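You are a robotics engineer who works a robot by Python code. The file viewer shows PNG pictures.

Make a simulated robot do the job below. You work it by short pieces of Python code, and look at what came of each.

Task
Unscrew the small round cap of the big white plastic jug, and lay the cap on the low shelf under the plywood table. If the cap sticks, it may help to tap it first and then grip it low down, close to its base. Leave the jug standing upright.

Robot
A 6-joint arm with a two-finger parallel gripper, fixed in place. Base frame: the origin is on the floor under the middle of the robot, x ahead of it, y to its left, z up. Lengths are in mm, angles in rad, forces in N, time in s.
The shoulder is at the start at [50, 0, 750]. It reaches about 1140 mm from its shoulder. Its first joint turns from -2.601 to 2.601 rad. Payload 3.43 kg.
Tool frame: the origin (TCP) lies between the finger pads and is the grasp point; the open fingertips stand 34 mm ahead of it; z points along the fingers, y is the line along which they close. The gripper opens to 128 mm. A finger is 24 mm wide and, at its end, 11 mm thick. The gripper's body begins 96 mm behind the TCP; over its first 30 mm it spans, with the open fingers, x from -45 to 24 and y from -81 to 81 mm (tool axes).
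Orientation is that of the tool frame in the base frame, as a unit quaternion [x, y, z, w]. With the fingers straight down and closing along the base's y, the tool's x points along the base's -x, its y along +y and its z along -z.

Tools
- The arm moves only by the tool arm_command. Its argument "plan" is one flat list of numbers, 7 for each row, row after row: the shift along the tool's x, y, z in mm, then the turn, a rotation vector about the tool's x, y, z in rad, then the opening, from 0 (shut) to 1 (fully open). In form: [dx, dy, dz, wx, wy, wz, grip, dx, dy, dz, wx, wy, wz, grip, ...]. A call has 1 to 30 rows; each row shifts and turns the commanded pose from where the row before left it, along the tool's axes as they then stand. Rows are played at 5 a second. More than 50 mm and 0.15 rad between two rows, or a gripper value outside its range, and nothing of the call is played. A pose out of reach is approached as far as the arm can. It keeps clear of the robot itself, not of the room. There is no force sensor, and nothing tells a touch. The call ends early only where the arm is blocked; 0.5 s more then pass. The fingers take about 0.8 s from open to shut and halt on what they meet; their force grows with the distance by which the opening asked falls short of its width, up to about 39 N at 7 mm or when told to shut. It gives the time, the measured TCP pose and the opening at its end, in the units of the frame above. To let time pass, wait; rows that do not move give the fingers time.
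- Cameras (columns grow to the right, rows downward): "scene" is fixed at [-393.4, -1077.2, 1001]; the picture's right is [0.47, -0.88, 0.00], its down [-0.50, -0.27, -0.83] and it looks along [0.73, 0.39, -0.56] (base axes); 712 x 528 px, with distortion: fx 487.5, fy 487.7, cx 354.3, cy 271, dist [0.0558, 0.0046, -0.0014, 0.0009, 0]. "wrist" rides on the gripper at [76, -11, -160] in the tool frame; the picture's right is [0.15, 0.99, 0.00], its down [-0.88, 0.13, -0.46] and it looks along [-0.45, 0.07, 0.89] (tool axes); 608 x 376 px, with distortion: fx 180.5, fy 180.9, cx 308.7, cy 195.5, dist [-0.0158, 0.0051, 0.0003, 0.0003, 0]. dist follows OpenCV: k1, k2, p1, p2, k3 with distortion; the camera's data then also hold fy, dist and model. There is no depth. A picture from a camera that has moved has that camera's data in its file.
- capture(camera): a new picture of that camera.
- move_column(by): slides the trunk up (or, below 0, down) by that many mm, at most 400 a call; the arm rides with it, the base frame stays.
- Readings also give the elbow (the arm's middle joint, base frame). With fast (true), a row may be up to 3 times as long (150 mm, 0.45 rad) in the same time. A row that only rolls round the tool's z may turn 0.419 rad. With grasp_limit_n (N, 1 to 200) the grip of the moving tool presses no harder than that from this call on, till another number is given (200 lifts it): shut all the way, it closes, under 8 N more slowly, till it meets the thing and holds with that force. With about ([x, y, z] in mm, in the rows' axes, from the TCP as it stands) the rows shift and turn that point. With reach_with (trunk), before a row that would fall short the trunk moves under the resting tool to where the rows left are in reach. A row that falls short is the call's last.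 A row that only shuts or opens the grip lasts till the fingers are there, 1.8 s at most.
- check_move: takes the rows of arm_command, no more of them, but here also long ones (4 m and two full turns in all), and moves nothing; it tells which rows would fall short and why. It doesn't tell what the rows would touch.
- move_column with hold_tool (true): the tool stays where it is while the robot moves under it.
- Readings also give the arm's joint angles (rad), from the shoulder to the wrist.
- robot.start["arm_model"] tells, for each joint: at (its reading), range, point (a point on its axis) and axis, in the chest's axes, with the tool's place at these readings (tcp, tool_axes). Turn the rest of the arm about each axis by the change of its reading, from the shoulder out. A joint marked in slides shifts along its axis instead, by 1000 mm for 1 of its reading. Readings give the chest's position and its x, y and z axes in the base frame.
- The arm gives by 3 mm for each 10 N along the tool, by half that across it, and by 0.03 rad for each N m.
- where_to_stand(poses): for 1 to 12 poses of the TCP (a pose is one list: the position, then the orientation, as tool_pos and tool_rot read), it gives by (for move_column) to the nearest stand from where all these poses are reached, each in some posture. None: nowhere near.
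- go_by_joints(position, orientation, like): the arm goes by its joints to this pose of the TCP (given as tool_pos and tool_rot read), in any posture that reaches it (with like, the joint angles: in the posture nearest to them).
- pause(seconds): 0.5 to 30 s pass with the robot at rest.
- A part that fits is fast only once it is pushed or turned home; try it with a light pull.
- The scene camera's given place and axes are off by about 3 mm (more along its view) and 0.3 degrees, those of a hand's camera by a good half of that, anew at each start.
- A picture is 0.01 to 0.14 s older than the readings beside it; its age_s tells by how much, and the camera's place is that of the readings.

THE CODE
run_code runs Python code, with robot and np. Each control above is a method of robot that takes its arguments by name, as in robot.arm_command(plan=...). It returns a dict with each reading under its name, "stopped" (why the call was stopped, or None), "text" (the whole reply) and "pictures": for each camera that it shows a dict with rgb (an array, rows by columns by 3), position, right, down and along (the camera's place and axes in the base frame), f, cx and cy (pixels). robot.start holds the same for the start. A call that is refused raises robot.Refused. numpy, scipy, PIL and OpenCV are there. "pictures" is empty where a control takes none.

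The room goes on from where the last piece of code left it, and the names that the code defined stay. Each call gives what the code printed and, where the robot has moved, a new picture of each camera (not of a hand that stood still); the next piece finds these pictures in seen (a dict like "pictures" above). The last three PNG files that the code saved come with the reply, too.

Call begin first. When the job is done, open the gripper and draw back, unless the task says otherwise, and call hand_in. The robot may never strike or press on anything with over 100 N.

Request:
begin()

```text
The code runs in /workdir/runs/start0.
t: 0.0
tool_pos: [464.7, -342.1, 533.6]
tool_rot: [0.0, 1.0, 0.0, 0.0]
finger_gap: 128.0
joint angles: [0.689, 1.625, 0.0, 0.017, 0.0, -1.625, -0.689]
elbow: [385.7, -279.6, 773.0]
trunk travel left (down, up): [-225.0, 485.0]
chest position: [-0.3, -0.4, 749.4]
chest axes: [[1.0, -0.0002, 0.0001], [0.0002, 1.0, 0.0], [-0.0001, 0.0, 1.0]]
at 0 s; pictures: scene, wrist
```

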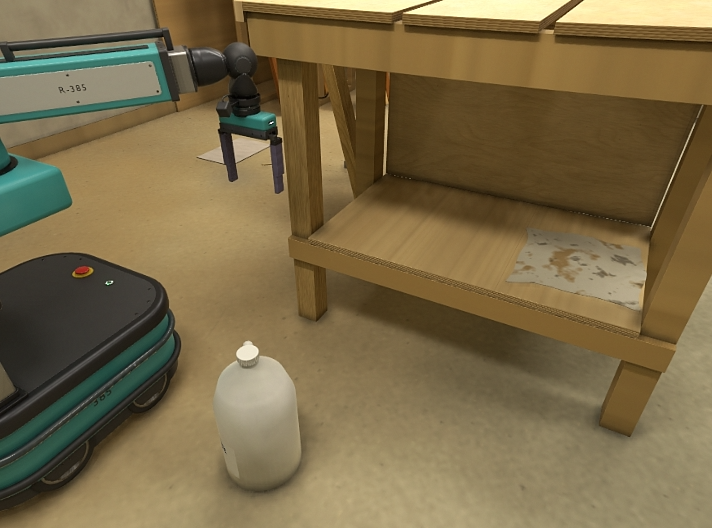

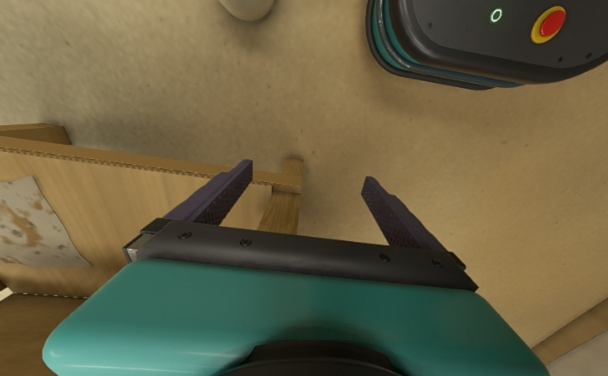

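```python
import numpy as np, cv2
from PIL import Image
s=robot.start
for k,v in s.items():
    if k!='pictures': print(k, v)
for c,p in s['pictures'].items():
    print(c,{k:v for k,v in p.items() if k!='rgb'})
im=s['pictures']['scene']['rgb']
Image.fromarray(im[320:510,180:330]).resize((900,1140),Image.BICUBIC).save('a.png')
Image.fromarray(im).resize((1424,1056),Image.BICUBIC).save('b.png')
```

```text
stopped None
text t: 0.0
tool_pos: [464.7, -342.1, 533.6]
tool_rot: [0.0, 1.0, 0.0, 0.0]
finger_gap: 128.0
joint angles: [0.689, 1.625, 0.0, 0.017, 0.0, -1.625, -0.689]
elbow: [385.7, -279.6, 773.0]
trunk travel left (down, up): [-225.0, 485.0]
chest position: [-0.3, -0.4, 749.4]
chest axes: [[1.0, -0.0002, 0.0001], [0.0002, 1.0, 0.0], [-0.0001, 0.0, 1.0]]
t 0.0
tool_pos [464.7, -342.1, 533.6]
tool_rot [0.0, 1.0, 0.0, 0.0]
finger_gap 128.0
joint angles [0.689, 1.625, 0.0, 0.017, 0.0, -1.625, -0.689]
elbow [385.7, -279.6, 773.0]
trunk travel left (down, up) [-225.0, 485.0]
chest position [-0.3, -0.4, 749.4]
chest axes [[1.0, -0.0002, 0.0001], [0.0002, 1.0, 0.0], [-0.0001, 0.0, 1.0]]
arm_model {'at': [0.6901, 1.6249, 0.0, 0.01833, 0.0, -1.6249, -0.68993], 'range': [[-2.56563, 2.56563], [0.66323, 2.40855], [0.0, 0.0], [0.0, 0.38397], [-2.86234, 2.86234], [-2.00713, 2.00713], [-3.00197, 3.00197]], 'point': [[50.1, 0.0, -129.9], [50.1, 0.0, 0.1], [358.1, -254.3, 21.7], [387.6, -278.6, 23.8], [387.6, -278.6, 23.8], [464.6, -342.2, 29.2], [464.6, -342.2, -35.8]], 'axis': [[-0.0001, 0.0, -1.0], [-0.6367, -0.7712, 0.0001], [0.0, 0.0, 0.0], [0.77, -0.6357, 0.054], [0.77, -0.6357, 0.054], [-0.6367, -0.7712, 0.0001], [-0.0001, -0.0001, -1.0]], 'slides': [False, False, False, True, False, False, False], 'tcp': [464.6, -342.2, -216.8], 'tool_axes': [[-1.0, 0.0003, 0.0001], [0.0003,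 1.0, -0.0001], [-0.0001, -0.0001, -1.0]]}
scene {'position': array([ -393.4, -1077.2,  1001. ]), 'right': array([ 0.4731, -0.881 ,  0.    ]), 'down': array([-0.4976, -0.2672, -0.8252]), 'along': array([ 0.727 ,  0.3904, -0.5648]), 'f': 487.5, 'cx': 354.3, 'cy': 271.0, 'fy': 487.7, 'dist': array([ 0.0558,  0.0046, -0.0014,  0.0009,  0.    ]), 'model': 'radial', 'age_s': 0.086}
wrist {'position': array([ 388.2, -353.7,  692.2]), 'right': array([-0.1458,  0.9893, -0.001 ]), 'down': array([0.88  , 0.1302, 0.4566]), 'along': array([ 0.4519,  0.0657, -0.8897]), 'f': 180.5, 'cx': 308.7, 'cy': 195.5, 'fy': 180.9, 'dist': array([-0.0158,  0.0051,  0.0003,  0.0003,  0.    ]), 'model': 'radial', 'age_s': 0.074}
at 0 s; pictures: a.png, b.png
```

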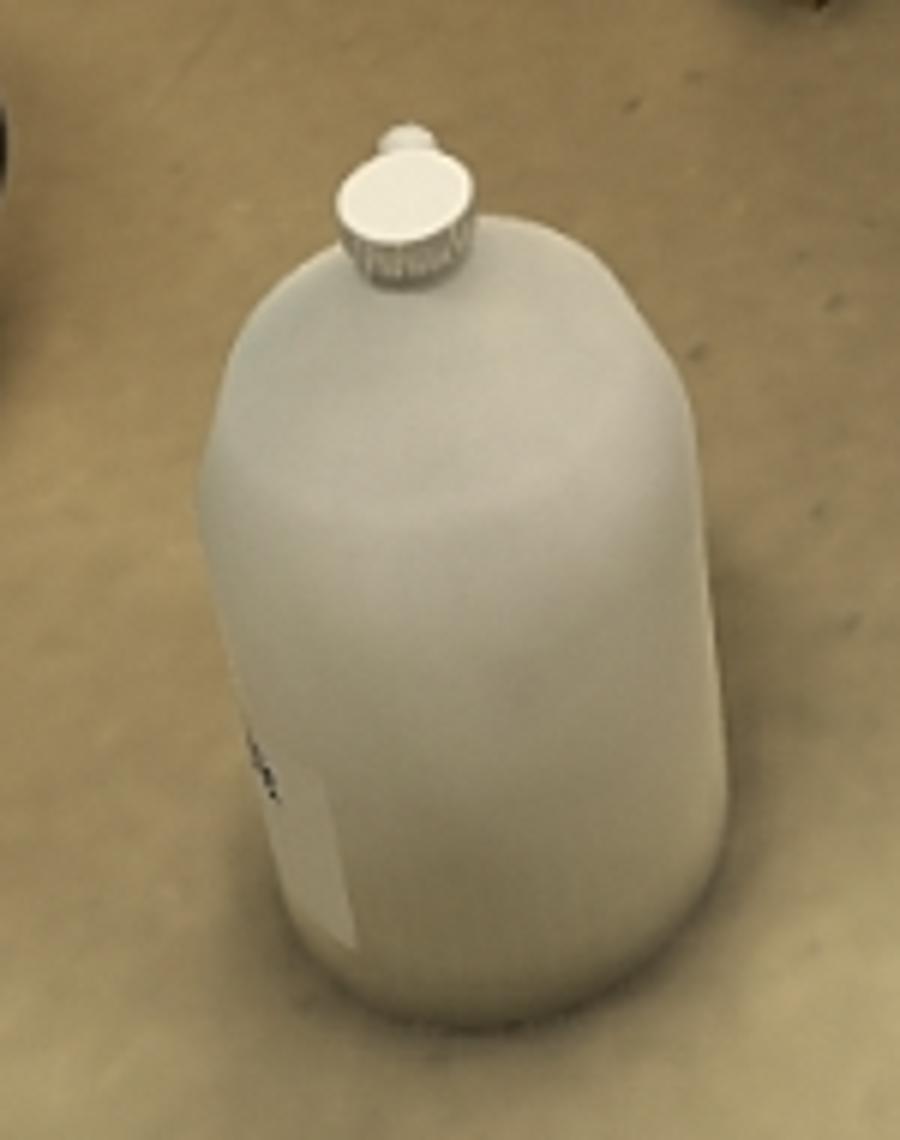

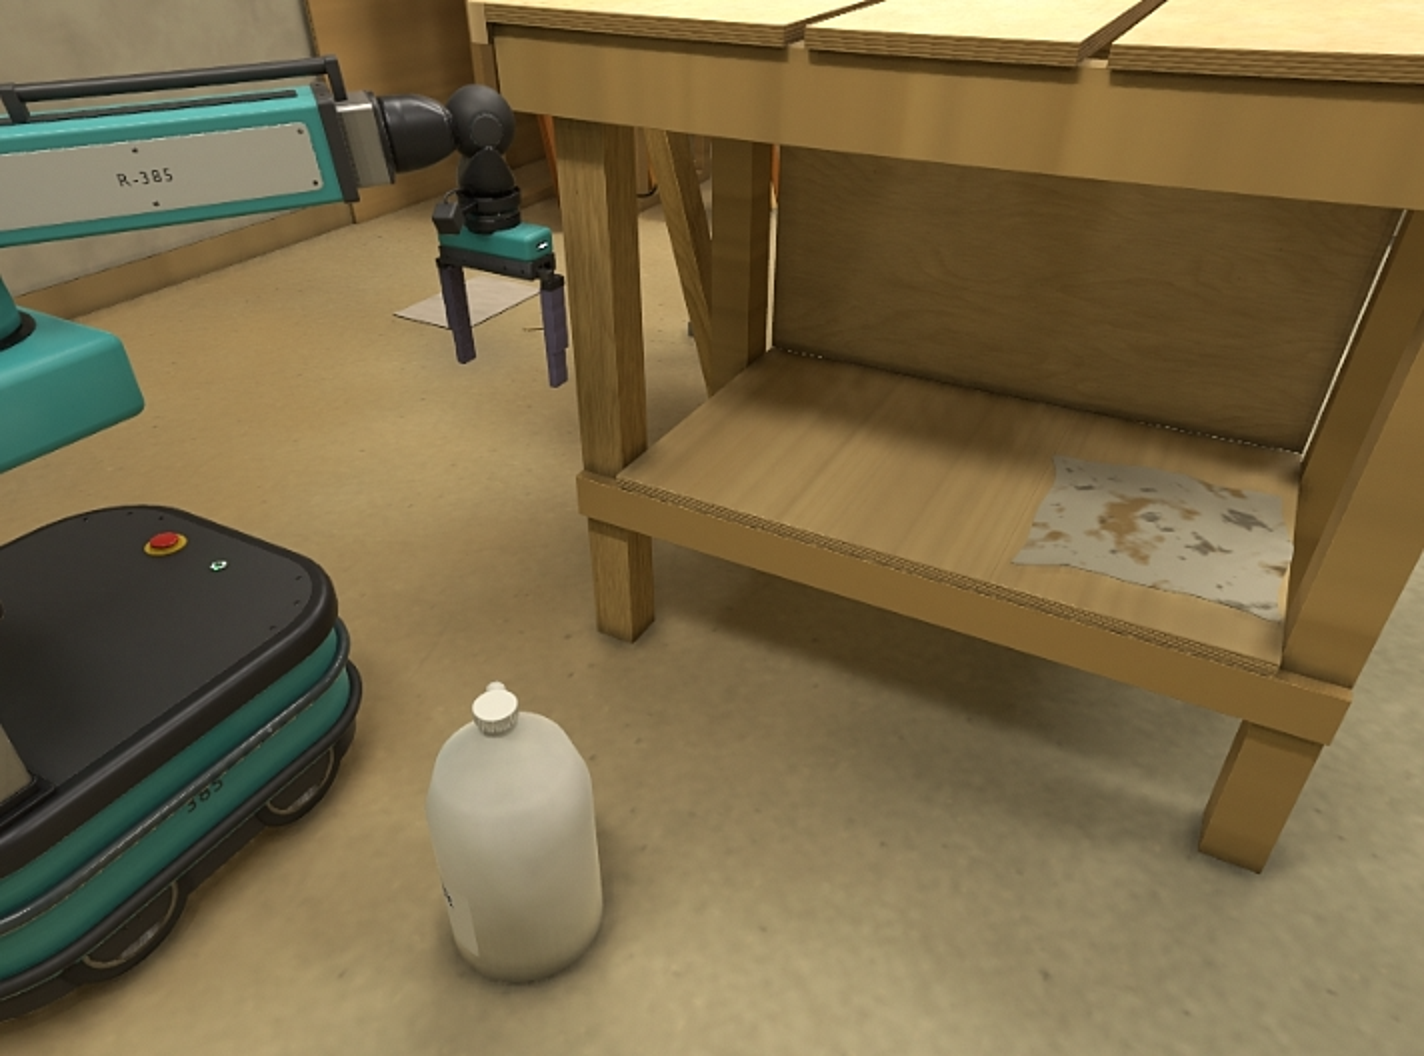

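```python
from scipy.spatial.transform import Rotation as R
def ray(p,u,v):
    K=np.array([[p['f'],0,p['cx']],[0,p.get('fy',p['f']),p['cy']],[0,0,1.]])
    x,y=cv2.undistortPoints(np.array([[[u,v]]],float),K,np.array(p['dist'],float))[0,0]
    d=x*p['right']+y*p['down']+p['along']
    return np.array(p['position'],float),d/np.linalg.norm(d)
def onz(p,u,v,z):
    o,d=ray(p,u,v); return o+d*(z-o[2])/d[2]
def proj(p,X):
    X=np.atleast_2d(X).astype(float)-p['position']
    c=np.stack([X@p['right'],X@p['down'],X@p['along']],1)
    K=np.array([[p['f'],0,p['cx']],[0,p.get('fy',p['f']),p['cy']],[0,0,1.]])
    return cv2.projectPoints(c,np.zeros(3),np.zeros(3),K,np.array(p['dist'],float))[0][:,0]
def tri(rs):
    A=np.zeros((3,3));b=np.zeros(3)
    for o,d in rs:
        M=np.eye(3)-np.outer(d,d);A+=M;b+=M@o
    X=np.linalg.solve(A,b)
    return X,[np.linalg.norm(np.cross(X-o,d)) for o,d in rs]
np.set_printoptions(precision=3,suppress=True)
S0=s['pictures']['scene'];W0=s['pictures']['wrist']
print('jug base front',onz(S0,262,491,0),'left',onz(S0,226,466,0),'right',onz(S0,301,457,0))
for z in (250,280,300,320,340,360): print(z,onz(S0,247.5,352.7,z))
for n,uv in dict(leg1=(317,321),leg1l=(299,315),leg1r=(327,311),leg2=(630,436),leg2l=(599,424)).items(): print(n,onz(S0,*uv,0))
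for z in (180,200,220,240,260):
    print(z,[onz(S0,*uv,z) for uv in [(308,239),(640,332),(388,175),(651,227)]])
print(onz(W0,246,20,0))
```

```text
jug base front [  53.289 -609.174    0.   ] left [  63.506 -499.82     0.   ] right [ 162.384 -638.025    0.   ]
250 [ 184.33  -501.998  250.   ]
280 [ 161.252 -524.976  280.   ]
300 [ 145.866 -540.294  300.   ]
320 [ 130.48  -555.612  320.   ]
340 [ 115.095 -570.931  340.   ]
360 [  99.709 -586.249  360.   ]
leg1 [ 592.852 -413.748    0.   ]
leg1l [ 590.793 -347.168    0.   ]
leg1r [ 650.681 -415.932    0.   ]
leg2 [  590.295 -1297.361     0.   ]
leg2l [  592.086 -1230.577    -0.   ]
180 [array([ 755.543, -287.03 ,  180.   ]), array([  761.5  , -1259.758,   180.   ]), array([1353.271, -298.539,  180.   ]), array([ 1361.136, -1261.38 ,   180.   ])]
200 [array([ 727.554, -306.279,  200.   ]), array([  733.366, -1255.311,   200.   ]), array([1310.722, -317.508,  200.   ]), array([ 1318.394, -1256.894,   200.   ])]
220 [array([ 699.565, -325.528,  220.   ]), array([  705.233, -1250.863,   220.   ]), array([1268.172, -336.476,  220.   ]), array([ 1275.653, -1252.407,   220.   ])]
240 [array([ 671.576, -344.777,  240.   ]), array([  677.099, -1246.416,   240.   ]), array([1225.622, -355.445,  240.   ]), array([ 1232.911, -1247.92 ,   240.   ])]
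260 [array([ 643.587, -364.026,  260.   ]), array([  648.965, -1241.969,   260.   ]), array([1183.072, -374.414,  260.   ]), array([ 1190.17 , -1243.433,   260.   ])]
[ 201.341 -566.003    0.   ]
at 0 s; pictures: none, as the robot has not moved
```

```python
st={'r':s}
def pose(r=None):
    r=r or st['r']; return np.array(r['tool_pos'],float),R.from_quat(r['tool_rot'])
def show(r):
    print('t',r['t'],'pos',r['tool_pos'],'rot',r['tool_rot'],'gap',r['finger_gap'],'q',r['joint angles'],'stop',r['stopped'])
def rows_to(p0,R0,p1,R1,g,step=40,astep=0.12):
    rv=(R0.inv()*R1).as_rotvec()
    n=int(max(1,np.ceil(np.linalg.norm(p1-p0)/step),np.ceil(np.linalg.norm(rv)/astep)))
    rows=[];Rc=R0
    for i in range(n):
        d=Rc.inv().apply((p1-p0)/n)
        rows.append(list(d)+list(rv/n)+[g]);Rc=Rc*R.from_rotvec(rv/n)
    return rows
def play(rows,**k):
    for i in range(0,len(rows),30):
        r=robot.arm_command(plan=[float(x) for row in rows[i:i+30] for x in row],**k);st['r']=r
        if r['stopped']: print(r['text']);break
    show(r);return r
def path(wps,g,step=40,astep=0.12):
    p,Rr=pose();rows=[]
    for p1,R1 in wps:
        p1=np.array(p1,float);R1=Rr if R1 is None else R1
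        rows+=rows_to(p,Rr,p1,R1,g,step,astep);p,Rr=p1,R1
    return rows
def chk(rows):
    r=robot.check_move(plan=[float(x) for row in rows for x in row]);print(r['text']);return r
DOWN=R.from_quat([0,1,0,0])
def down(yaw): return R.from_euler('z',yaw)*DOWN
rows=path([((330,-490,533),down(-0.3)),((150,-570,520),down(-0.6))],1)
chk(rows)
```

```text
every row is in reach
at 0 s; pictures: scene, wrist
```

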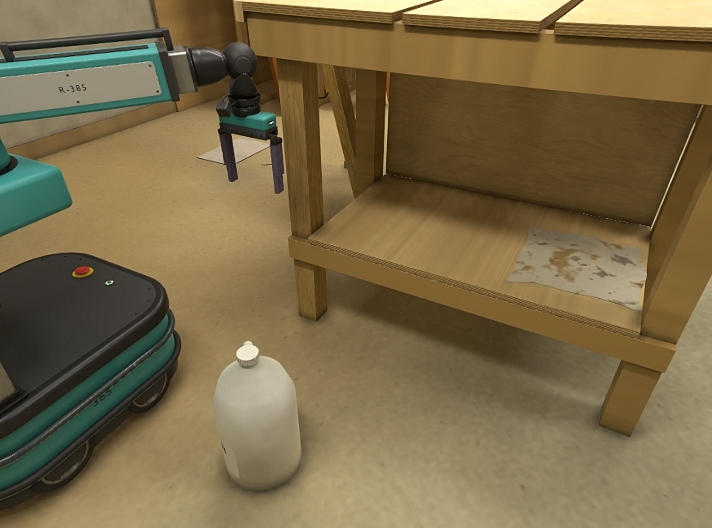

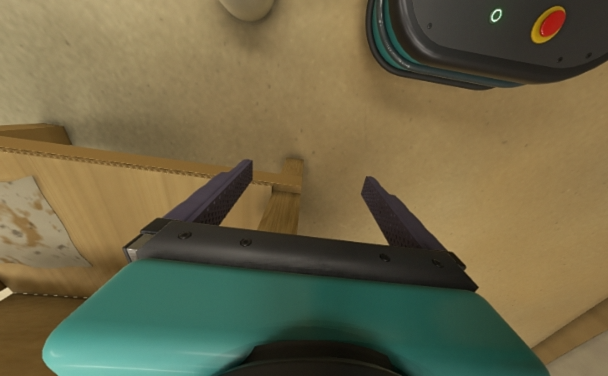

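```python
r=play(rows);print(r['text']);print(r['pictures'].keys())
```

```text
t 2.7 pos [148.8, -569.3, 521.1] rot [0.296, 0.955, 0.001, 0.002] gap 128.0 q [1.401, 1.6, 0.0, 0.058, 0.003, -1.6, -0.801] stop None
t: 2.7
tool_pos: [148.8, -569.3, 521.1]
tool_rot: [0.296, 0.955, 0.001, 0.002]
finger_gap: 128.0
joint angles: [1.401, 1.6, 0.0, 0.058, 0.003, -1.6, -0.801]
elbow: [129.9, -471.3, 764.8]
joints allow a turn about the tool's z of: [3.665, -2.094]
trunk travel left (down, up): [-225.0, 485.0]
chest position: [-0.3, -0.4, 749.4]
chest axes: [[1.0, -0.0002, 0.0002], [0.0002, 1.0, 0.0], [-0.0002, 0.0, 1.0]]
dict_keys([])
at 3 s; pictures: scene, wrist
```

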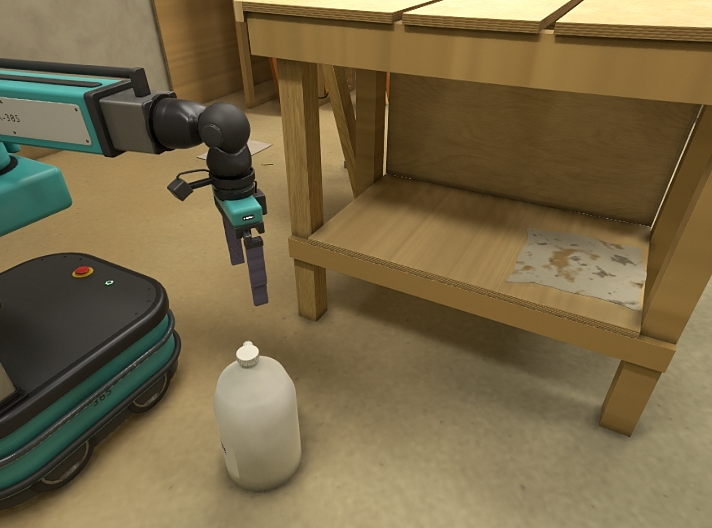

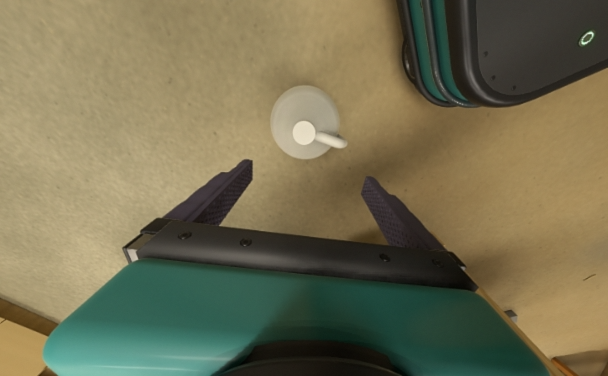

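```python
def crop(p,u,v,h,name,sc=8,w=None):
    w=w or h
    u0,v0=max(0,int(u-w)),max(0,int(v-h))
    im=p['rgb'][v0:int(v+h),u0:int(u+w)]
    Image.fromarray(im).resize((im.shape[1]*sc,im.shape[0]*sc),Image.BICUBIC).save(name);print(name,'origin',u0,v0,'sc',sc)
W1=seen['wrist'];S1=seen['scene']
crop(W1,308,125,50,'a.png',10)
print(tri([ray(W1,304,132),ray(S1,247.2,352.3)]))
```

```text
a.png origin 258 75 sc 10
(array([ 119.4  , -563.292,  332.907]), [np.float64(1.9775637709421716), np.float64(1.9775637709422238)])
at 3 s; pictures: a.png
```

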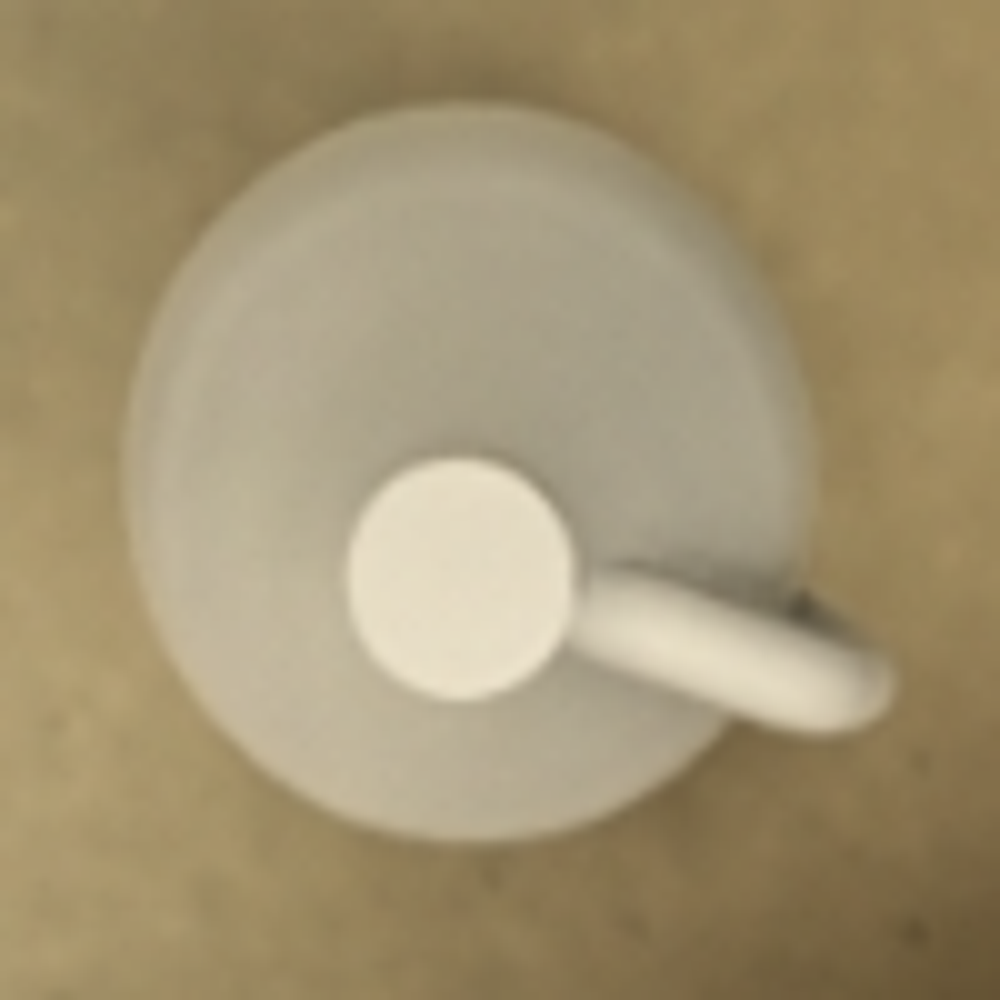

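```python
C=np.array([119.4,-563.3,333.])
for z in (280,300,320): print(onz(W1,345,142.5,z), onz(W1,320,136.5,z))
r=robot.move_column(by=170,hold_tool=True);st['r']=r;show(r)
def tilt(yaw,t): return down(yaw)*R.from_rotvec([0,-t,0])
Rt=tilt(-0.75,0.85);print(Rt.as_matrix())
P=C-Rt.apply([0,0,85])+np.array([0,0,10])
print(P)
rows=path([((P[0],P[1],480),Rt),(P,Rt)],1);chk(rows)
```

```text
[ 182.245 -495.873  280.   ] [ 147.053 -539.557  280.   ]
[ 177.045 -497.824  300.   ] [ 143.612 -539.324  300.   ]
[ 171.846 -499.774  320.   ] [ 140.171 -539.092  320.   ]
t 5.8 pos [148.7, -569.7, 520.9] rot [0.295, 0.955, -0.001, 0.0] gap 128.0 q [1.4, 1.314, 0.0, 0.077, 0.0, -1.314, -0.801] stop None
[[-0.483  0.682  0.55 ]
 [ 0.45   0.732 -0.512]
 [-0.751 -0.    -0.66 ]]
[  72.675 -519.771  399.099]
would fall short: row 4, 5, 6, 7, 8 (row 4: joint 3 at its end (1 is at the shoulder); short by 6.0 mm and 0.035 rad; another posture of the arm reaches the last pose; with reach_with the robot looks for a place from which the rows are in reach)
at 6 s; pictures: scene, wrist
```

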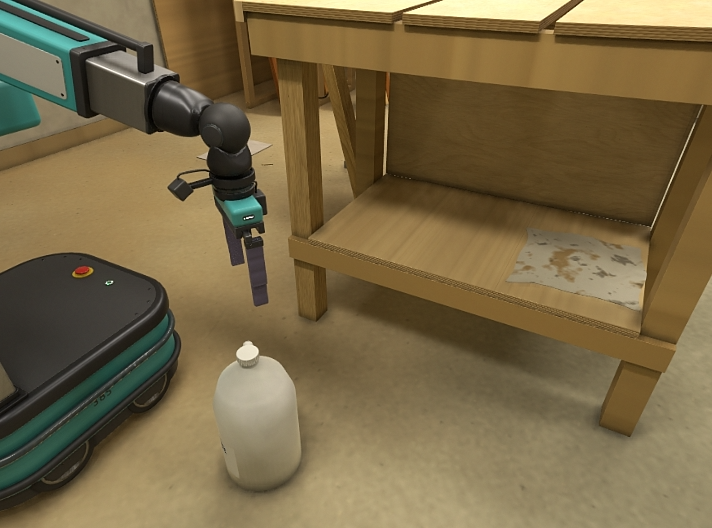

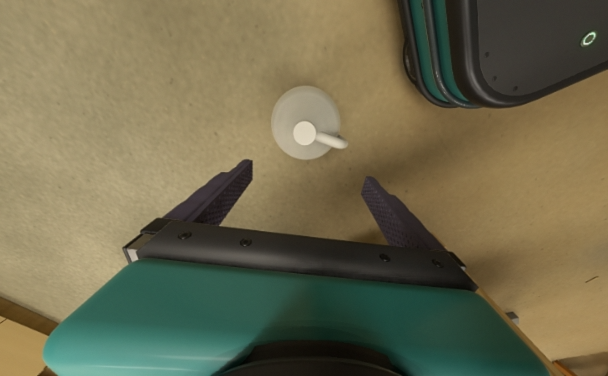

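```python
Rt=tilt(-0.65,0.85)
P=C-Rt.apply([0,0,80])+np.array([0,0,5])
rows=path([((130,-565,440),tilt(-0.62,0.3)),((95,-545,415),tilt(-0.65,0.65)),(P,Rt)],1,step=30,astep=0.1);c=chk(rows)
if 'every row' in c['text']: r=play(rows)
```

```text
every row is in reach
t 8.2 pos [73.3, -525.3, 391.4] rot [0.29, 0.863, -0.133, 0.392] gap 128.0 q [1.862, 0.869, 0.0, 0.045, 1.131, -0.892, -1.981] stop None
at 8 s; pictures: scene, wrist
```

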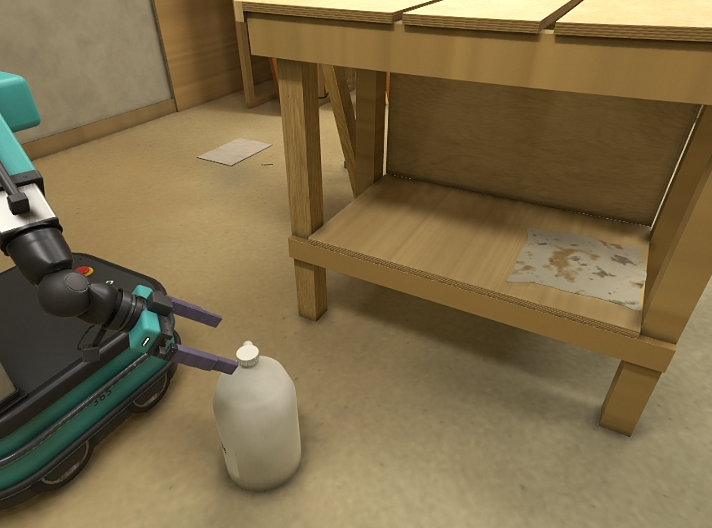

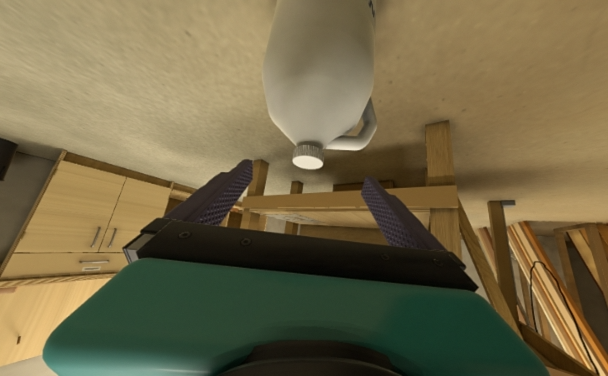

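```python
W2=seen['wrist'];S2=seen['scene']
crop(W2,330,135,45,'a.png',10,60)
crop(S2,248,355,25,'b.png',20)
print(W2['position'])
```

```text
a.png origin 270 90 sc 10
b.png origin 223 330 sc 20
[ -69.1 -431.2  440.2]
at 8 s; pictures: a.png, b.png
```

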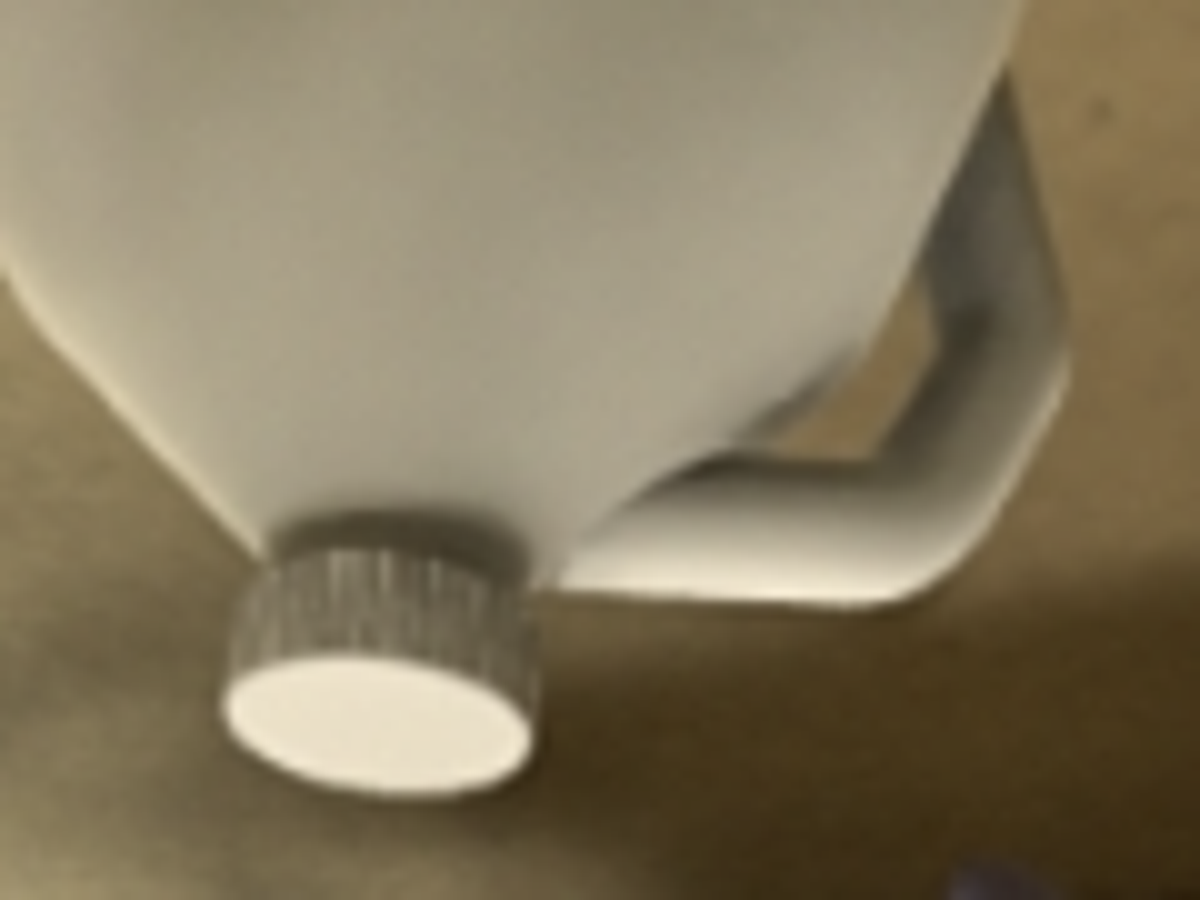

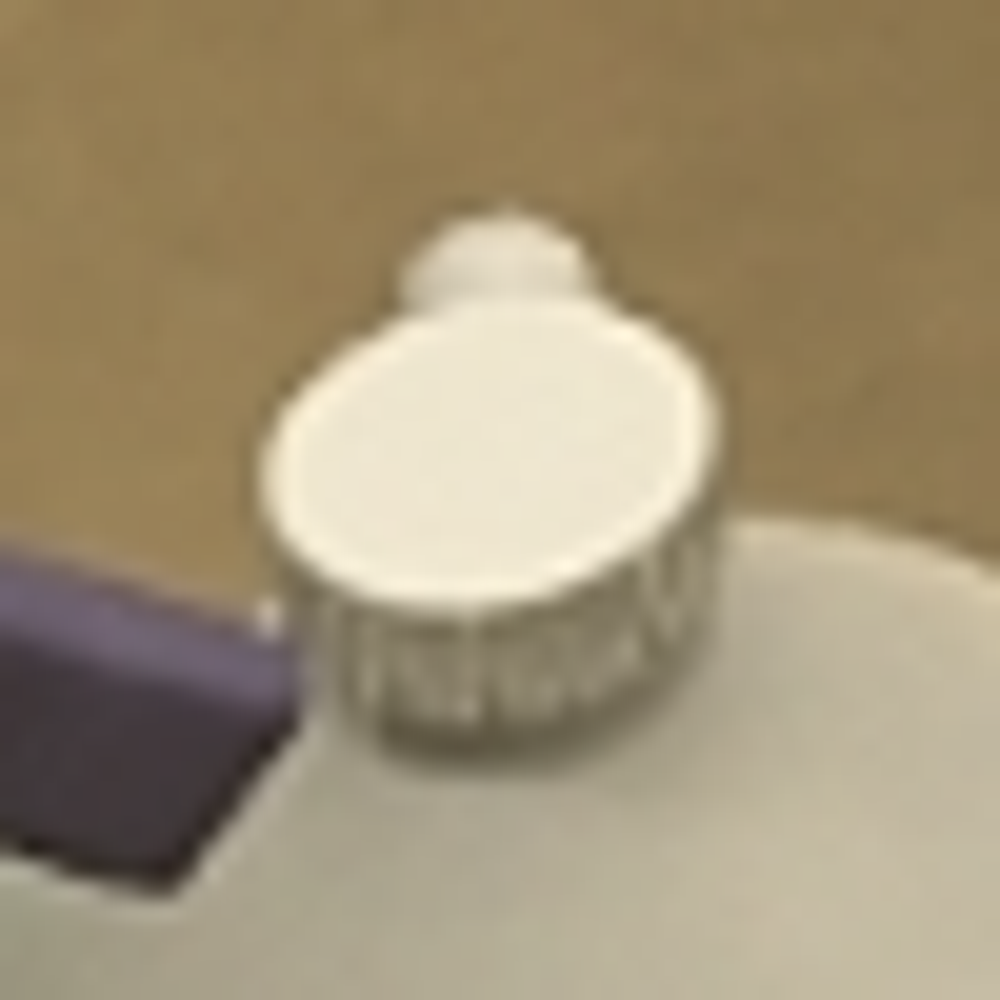

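```python
def cp(u0,v0,sc,x,y): return (u0+x/sc-0.5,v0+y/sc-0.5)
a=cp(258,75,10,461,579);b=cp(270,90,10,378,726);c=cp(223,330,20,490,452)
print(tri([ray(W1,*a),ray(W2,*b)]))
print(tri([ray(W1,*a),ray(W2,*b),ray(S2,*c)]))
C,_=tri([ray(W1,*a),ray(W2,*b)])
for xy in [(222,705),(532,742),(360,655),(400,797)]:
    X=onz(W2,*cp(270,90,10,*xy),C[2]);print(X,np.linalg.norm(X-C))
for xy in [(347,579),(575,579),(461,457),(461,701)]:
    X=onz(W1,*cp(258,75,10,*xy),C[2]);print(X,np.linalg.norm(X-C))
# near side of cap
o=W2['position'];n=(o-C)[:2];n/=np.linalg.norm(n)
for dz in (0,10,15,18,20,25,30):
    print(dz,(proj(W2,[C[0]+n[0]*21,C[1]+n[1]*21,C[2]-dz])[0]+0.5-[270,90])*10)
h=np.array([56,66,0.]);h/=np.linalg.norm(h);hn=np.array([-h[1],h[0],0])
for xy in [(560,588),(650,595),(750,602),(870,608),(1070,350),(750,458)]:
    o,d=ray(W2,*cp(270,90,10,*xy));X=o+d*((C-o)@hn)/(d@hn);print(xy,(X-C)@h,X[2])
```

```text
(array([ 117.759, -562.844,  335.861]), [np.float64(0.047949755387943015), np.float64(0.047949755387852636)])
(array([ 119.058, -563.939,  334.766]), [np.float64(1.5365841519234866), np.float64(0.30943726673044814), np.float64(1.4191744463320155)])
[ 105.19  -580.324  335.861] 21.52976370454322
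[ 128.808 -544.835  335.861] 21.128042694797486
[  99.196 -553.932  335.861] 20.591401282647777
[ 139.959 -572.932  335.861] 24.38495883858523
[ 108.675 -581.464  335.861] 20.717732323914603
[ 126.887 -544.134  335.861] 20.8185350919352
[  99.346 -553.552  335.861] 20.624324637663367
[ 137.307 -572.601  335.861] 21.848289272199203
0 [387.302 656.204]
10 [396.252 584.761]
15 [400.655 549.635]
18 [403.273 528.747]
20 [405.01 514.9 ]
25 [409.317 480.548]
30 [413.578 446.575]
(560, 588) 23.24700592516572 310.27430419908785
(650, 595) 36.37059640083718 308.810392671259
(750, 602) 51.18149029907558 307.0271663341223
(870, 608) 69.2846125943247 304.4509233893858
(1070, 350) 99.51943226719243 254.11065871014165
(750, 458) 49.65734663658473 283.72776897965775
at 8 s; pictures: none, as the robot has not moved
```

```python
rows=path([((95,-545,415),tilt(-0.65,0.65)),((115,-562,425),tilt(-0.65,0.3)),((C[0],C[1],390),down(-0.65))],1,step=30,astep=0.1);c=chk(rows)
views=[]
if 'every row' in c['text']:
    r=play(rows+[[0,0,0,0,0,0,1]]*2)
    r=robot.capture(camera='wrist');print(r['text']);views.append((st['r'],r['pictures']['wrist']))
    for k in range(2):
        r=play([[0,0,0,0,0,1.57/6,1]]*6+[[0,0,0,0,0,0,1]]*2)
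        views.append((st['r'],robot.capture(camera='wrist')['pictures']['wrist']))
Image.fromarray(np.vstack([v[1]['rgb'] for v in views])).save('a.png')
```

```text
every row is in reach
t 10.7 pos [115.6, -563.1, 389.2] rot [0.321, 0.947, 0.001, -0.003] gap 128.0 q [1.452, 1.108, 0.0, 0.115, -0.005, -1.114, -0.796] stop None
taken
t 12.5 pos [115.4, -562.7, 389.3] rot [0.896, 0.444, 0.002, -0.002] gap 128.0 q [1.454, 1.108, 0.0, 0.115, 0.002, -1.114, 0.768] stop None
t 14.2 pos [115.1, -563.5, 389.4] rot [0.947, -0.32, 0.0, -0.002] gap 128.0 q [1.456, 1.11, 0.0, 0.115, 0.002, -1.114, 2.339] stop None
at 14 s; pictures: scene, wrist, a.png
```

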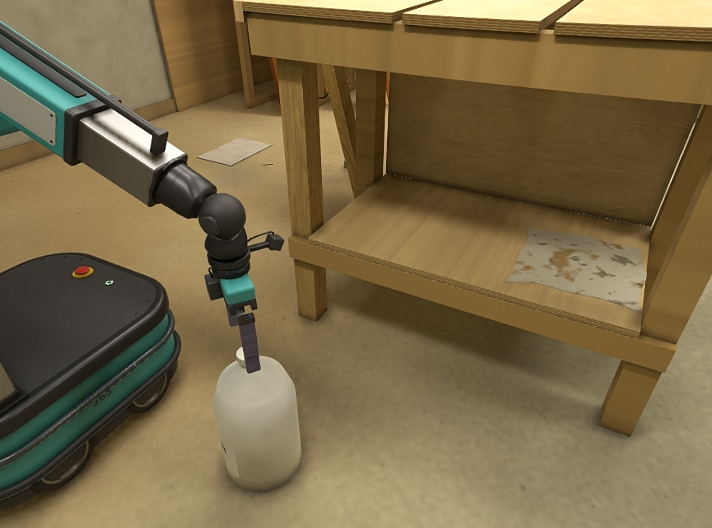

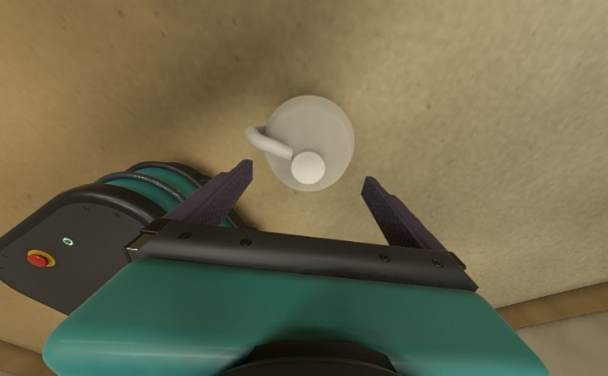

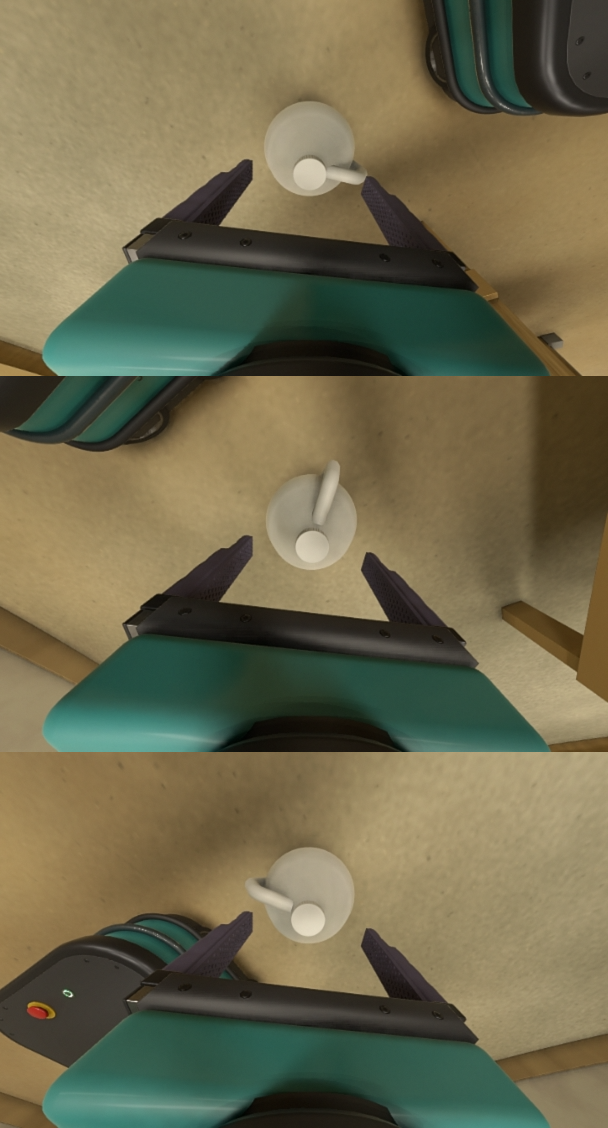

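```python
from scipy.ndimage import map_coordinates, gaussian_filter
from scipy.optimize import least_squares
def fitcap(p,C0,z,r0=20.8):
    g=p['rgb'].astype(float).mean(2);Cc=np.array([C0[0],C0[1],z])
    for it in range(3):
        pts=[]
        for th in np.linspace(0,2*np.pi,60,endpoint=False):
            rr=np.linspace(r0-5,r0+5,51);X=Cc+np.outer(rr,[np.cos(th),np.sin(th),0])
            uv=proj(p,X);v=map_coordinates(g,[uv[:,1],uv[:,0]],order=3)
            d=np.gradient(gaussian_filter(v,2));i=np.argmin(d);pts.append(X[i,:2])
        pts=np.array(pts)
        f=least_squares(lambda x:np.linalg.norm(pts-x[:2],axis=1)-x[2],[*Cc[:2],r0],loss='soft_l1',f_scale=0.3)
        Cc[:2]=f.x[:2]
    return Cc,f.x[2],np.std(f.fun)
rs=[]
for r_,p in views+[(None,W1),(None,W2)]:
    Cc,rad,e=fitcap(p,C,335.5);print(Cc,rad,e,p['position'])
    o=p['position'];d=Cc-o;rs.append((o,d/np.linalg.norm(d)))
print(tri(rs));print(tri(rs[:3]))
ims=[cv2.resize(v[1]['rgb'][130:200,275:345],None,fx=7,fy=7,interpolation=cv2.INTER_CUBIC) for v in views]
Image.fromarray(np.hstack(ims)).save('a.png')
```

```text
[ 119.738 -563.856  335.5  ] 20.8066850293413 0.18336535467597584 [  50.7 -526.8  549.2]
[ 120.589 -562.484  335.5  ] 20.767003343224168 0.13955975897260747 [ 153.2 -496.   549. ]
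[ 121.379 -565.348  335.5  ] 20.71838073945122 0.11052357054299201 [ 182.5 -601.8  547.6]
[ 118.259 -563.177  335.5  ] 20.815766191730432 0.18965036753009787 [  78.2 -534.9  680.2]
[ 119.524 -564.119  335.5  ] 21.417774790207158 0.297645038067196 [ -69.1 -431.2  440.2]
(array([ 119.984, -563.996,  334.19 ]), [np.float64(0.18567032405293674), np.float64(1.111026320218919), np.float64(1.4463215331915595), np.float64(1.7095938676195612), np.float64(1.1283576255211587)])
(array([ 120.394, -564.278,  331.841]), [np.float64(0.5338010795864208), np.float64(0.7357737634708571), np.float64(0.4431640196312942)])
at 14 s; pictures: a.png
```

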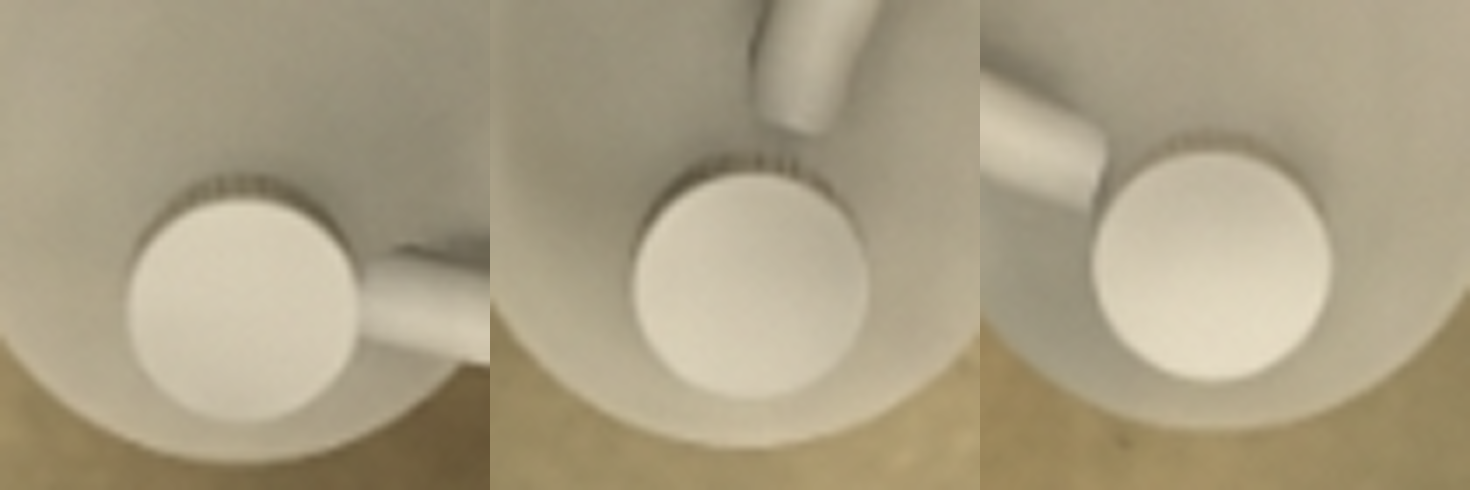

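```python
C=np.array([120.4,-564.3,334.5])
def yaw_of(Rr):
    x=Rr.apply([1,0,0]);return np.arctan2(-x[1],-x[0])
def servo(P,Rr,g,n=2,**k):
    for i in range(n):
        r=play(path([(P,Rr)],g,**k)+[[0,0,0,0,0,0,g]])
    return r
y0=yaw_of(pose()[1])-0.35;print(y0)
r=servo([C[0],C[1],385],down(y0),0.55,n=1)
r=servo([C[0],C[1],351],down(y0),0.55,n=2,step=12)
print(r['text'])
```

```text
2.139868774145575
t 15.4 pos [122.4, -565.4, 384.8] rot [0.877, -0.48, -0.001, -0.001] gap 70.6 q [1.443, 1.105, 0.0, 0.119, -0.002, -1.108, 2.698] stop None
t 16.5 pos [120.6, -563.1, 351.0] rot [0.878, -0.479, -0.001, -0.001] gap 70.6 q [1.447, 1.058, 0.0, 0.133, -0.002, -1.061, 2.695] stop None
t 17.0 pos [117.6, -564.1, 351.0] rot [0.878, -0.479, 0.002, 0.002] gap 70.6 q [1.45, 1.058, 0.0, 0.131, 0.002, -1.052, 2.69] stop None
t: 17.0
tool_pos: [117.6, -564.1, 351.0]
tool_rot: [0.878, -0.479, 0.002, 0.002]
finger_gap: 70.6
joint angles: [1.45, 1.058, 0.0, 0.131, 0.002, -1.052, 2.69]
elbow: [106.9, -475.5, 647.8]
joints allow a turn about the tool's z of: [0.175, -5.585]
trunk travel left (down, up): [-395.0, 315.0]
chest position: [0.3, 0.7, 917.7]
chest axes: [[1.0, -0.0001, 0.0003], [0.0001, 1.0, 0.0], [-0.0003, 0.0, 1.0]]
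at 17 s; pictures: scene, wrist
```

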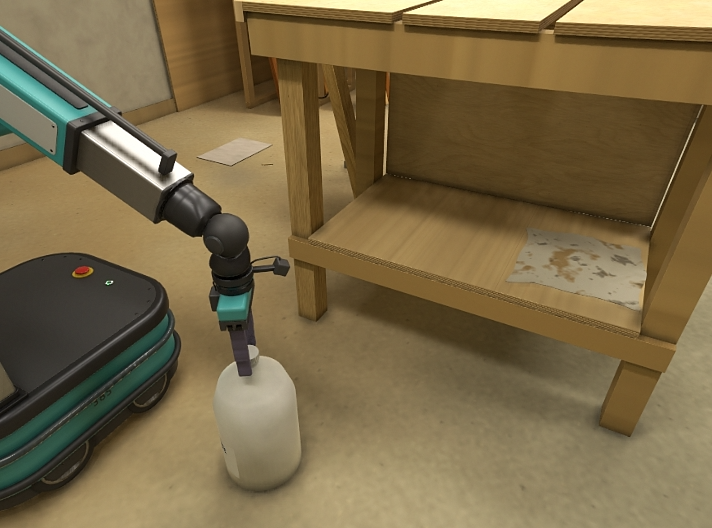

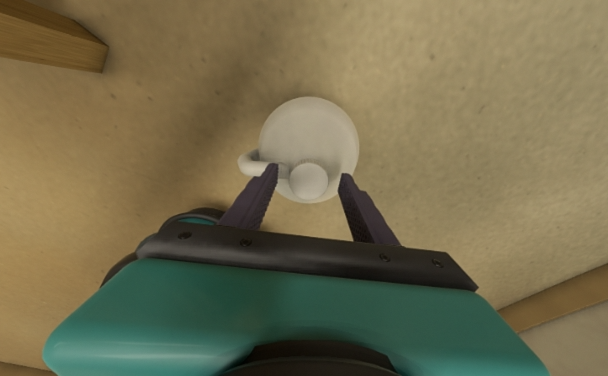

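```python
def captool(p,r,z=334.5):
    P,Rr=pose(r);Cc,rad,e=fitcap(p,C,z);print('cap',Cc,rad,e,'in tool',Rr.inv().apply(Cc-P));return Cc
captool(seen['wrist'],st['r'])
crop(seen['wrist'],308,180,45,'a.png',8,80)
crop(seen['scene'],248,355,35,'b.png',14)
```

```text
cap [ 121.035 -565.888  334.5  ] 20.608749337058516 1.2451427431204671 in tool [ 3.273 -1.947 16.515]
a.png origin 228 135 sc 8
b.png origin 213 320 sc 14
at 17 s; pictures: a.png, b.png
```

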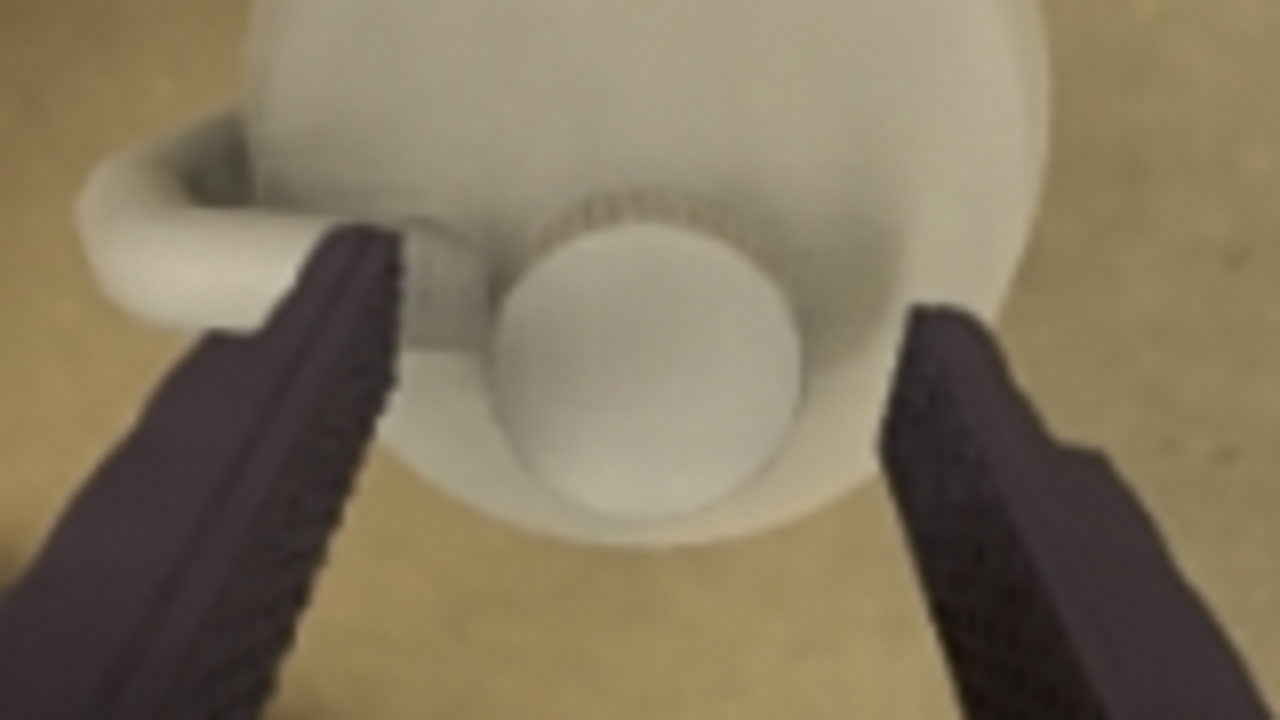

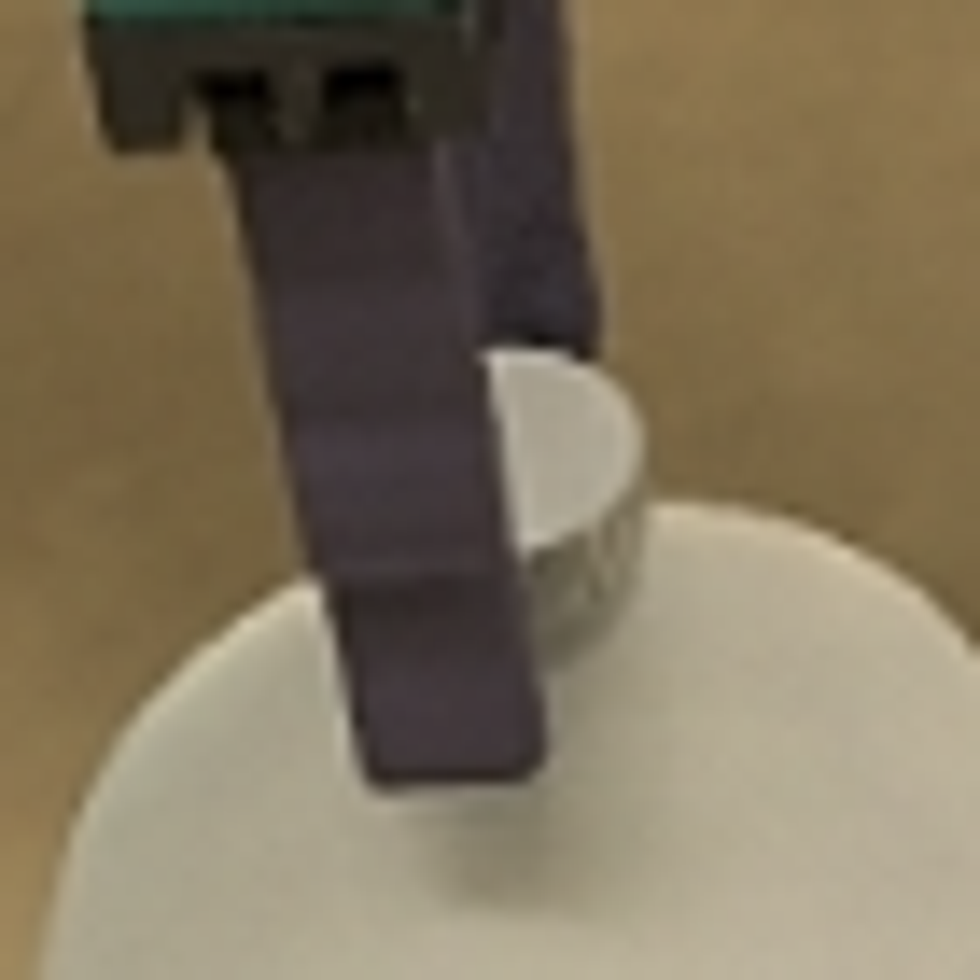

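```python
def shift(d,g,n=1,wait=1,**k):
    P,Rr=pose();dd=Rr.inv().apply(np.array(d,float))/n
    return play([list(dd)+[0,0,0,g]]*n+[[0,0,0,0,0,0,g]]*wait,**k)
def wr(): return robot.capture(camera='wrist')['pictures']['wrist']
r=shift([2.2,-0.5,0],0.55)
captool(wr(),r)
```

```text
t 17.5 pos [121.4, -564.9, 351.6] rot [0.878, -0.479, 0.002, 0.002] gap 70.6 q [1.447, 1.058, 0.0, 0.133, 0.002, -1.052, 2.693] stop None
cap [ 120.621 -563.614  334.5  ] 20.519859283761892 1.69268222071502 in tool [-1.596 -0.069 17.092]
at 18 s; pictures: scene, wrist
```

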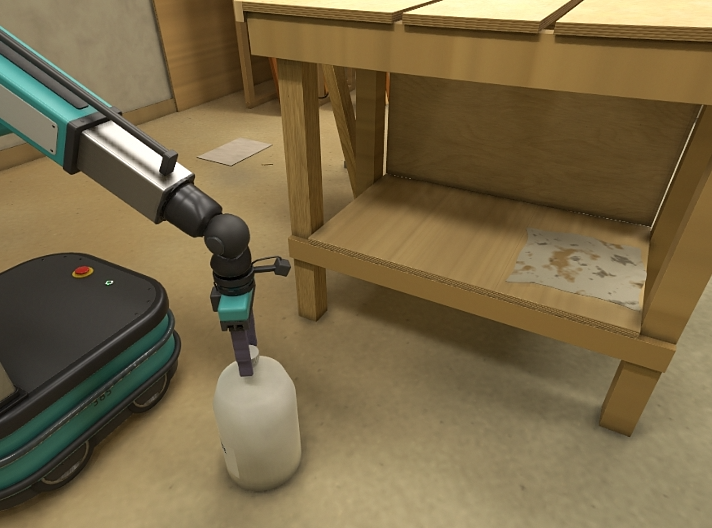

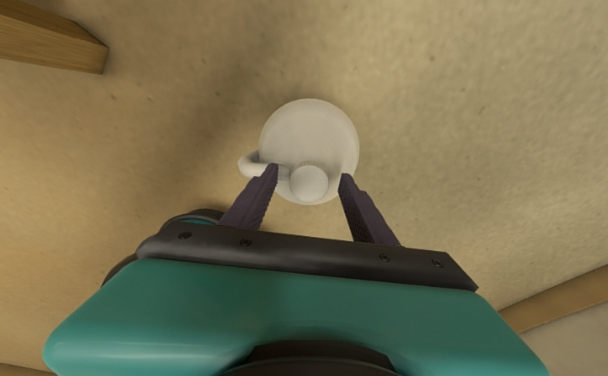

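```python
r=play([[0,0,0,0,0,0,0]]*3)
Wg=wr();Sg=robot.capture(camera='scene')['pictures']['scene']
r=play([[0,0,0,0,0,-0.05,0]]*4+[[0,0,0,0,0,0,0]])
Wh=wr();Sh=robot.capture(camera='scene')['pictures']['scene']
def top(p,z=305,h=130,sc=3):
    xs=np.arange(-h,h,1/sc);X,Y=np.meshgrid(xs,-xs)
    P=np.stack([C[0]+X.ravel(),C[1]+Y.ravel(),np.full(X.size,z)],1)
    uv=proj(p,P).astype(np.float32).reshape(*X.shape,2)
    return cv2.remap(p['rgb'],uv[...,0],uv[...,1],cv2.INTER_CUBIC)
Image.fromarray(np.hstack([top(Wg),top(Wh)])).save('a.png')
def sj(p): return cv2.resize(p['rgb'][330:500,200:315],None,fx=5,fy=5,interpolation=cv2.INTER_CUBIC)
Image.fromarray(np.hstack([sj(Sg),sj(Sh)])).save('b.png')
```

```text
t 18.9 pos [121.8, -564.6, 351.7] rot [0.878, -0.479, 0.002, 0.002] gap 41.5 q [1.447, 1.056, 0.0, 0.133, 0.002, -1.051, 2.693] stop None
t 20.0 pos [121.8, -564.5, 351.9] rot [0.92, -0.391, 0.002, 0.001] gap 41.5 q [1.447, 1.056, 0.0, 0.133, 0.003, -1.051, 2.498] stop None
at 20 s; pictures: scene, wrist, a.png, b.png
```

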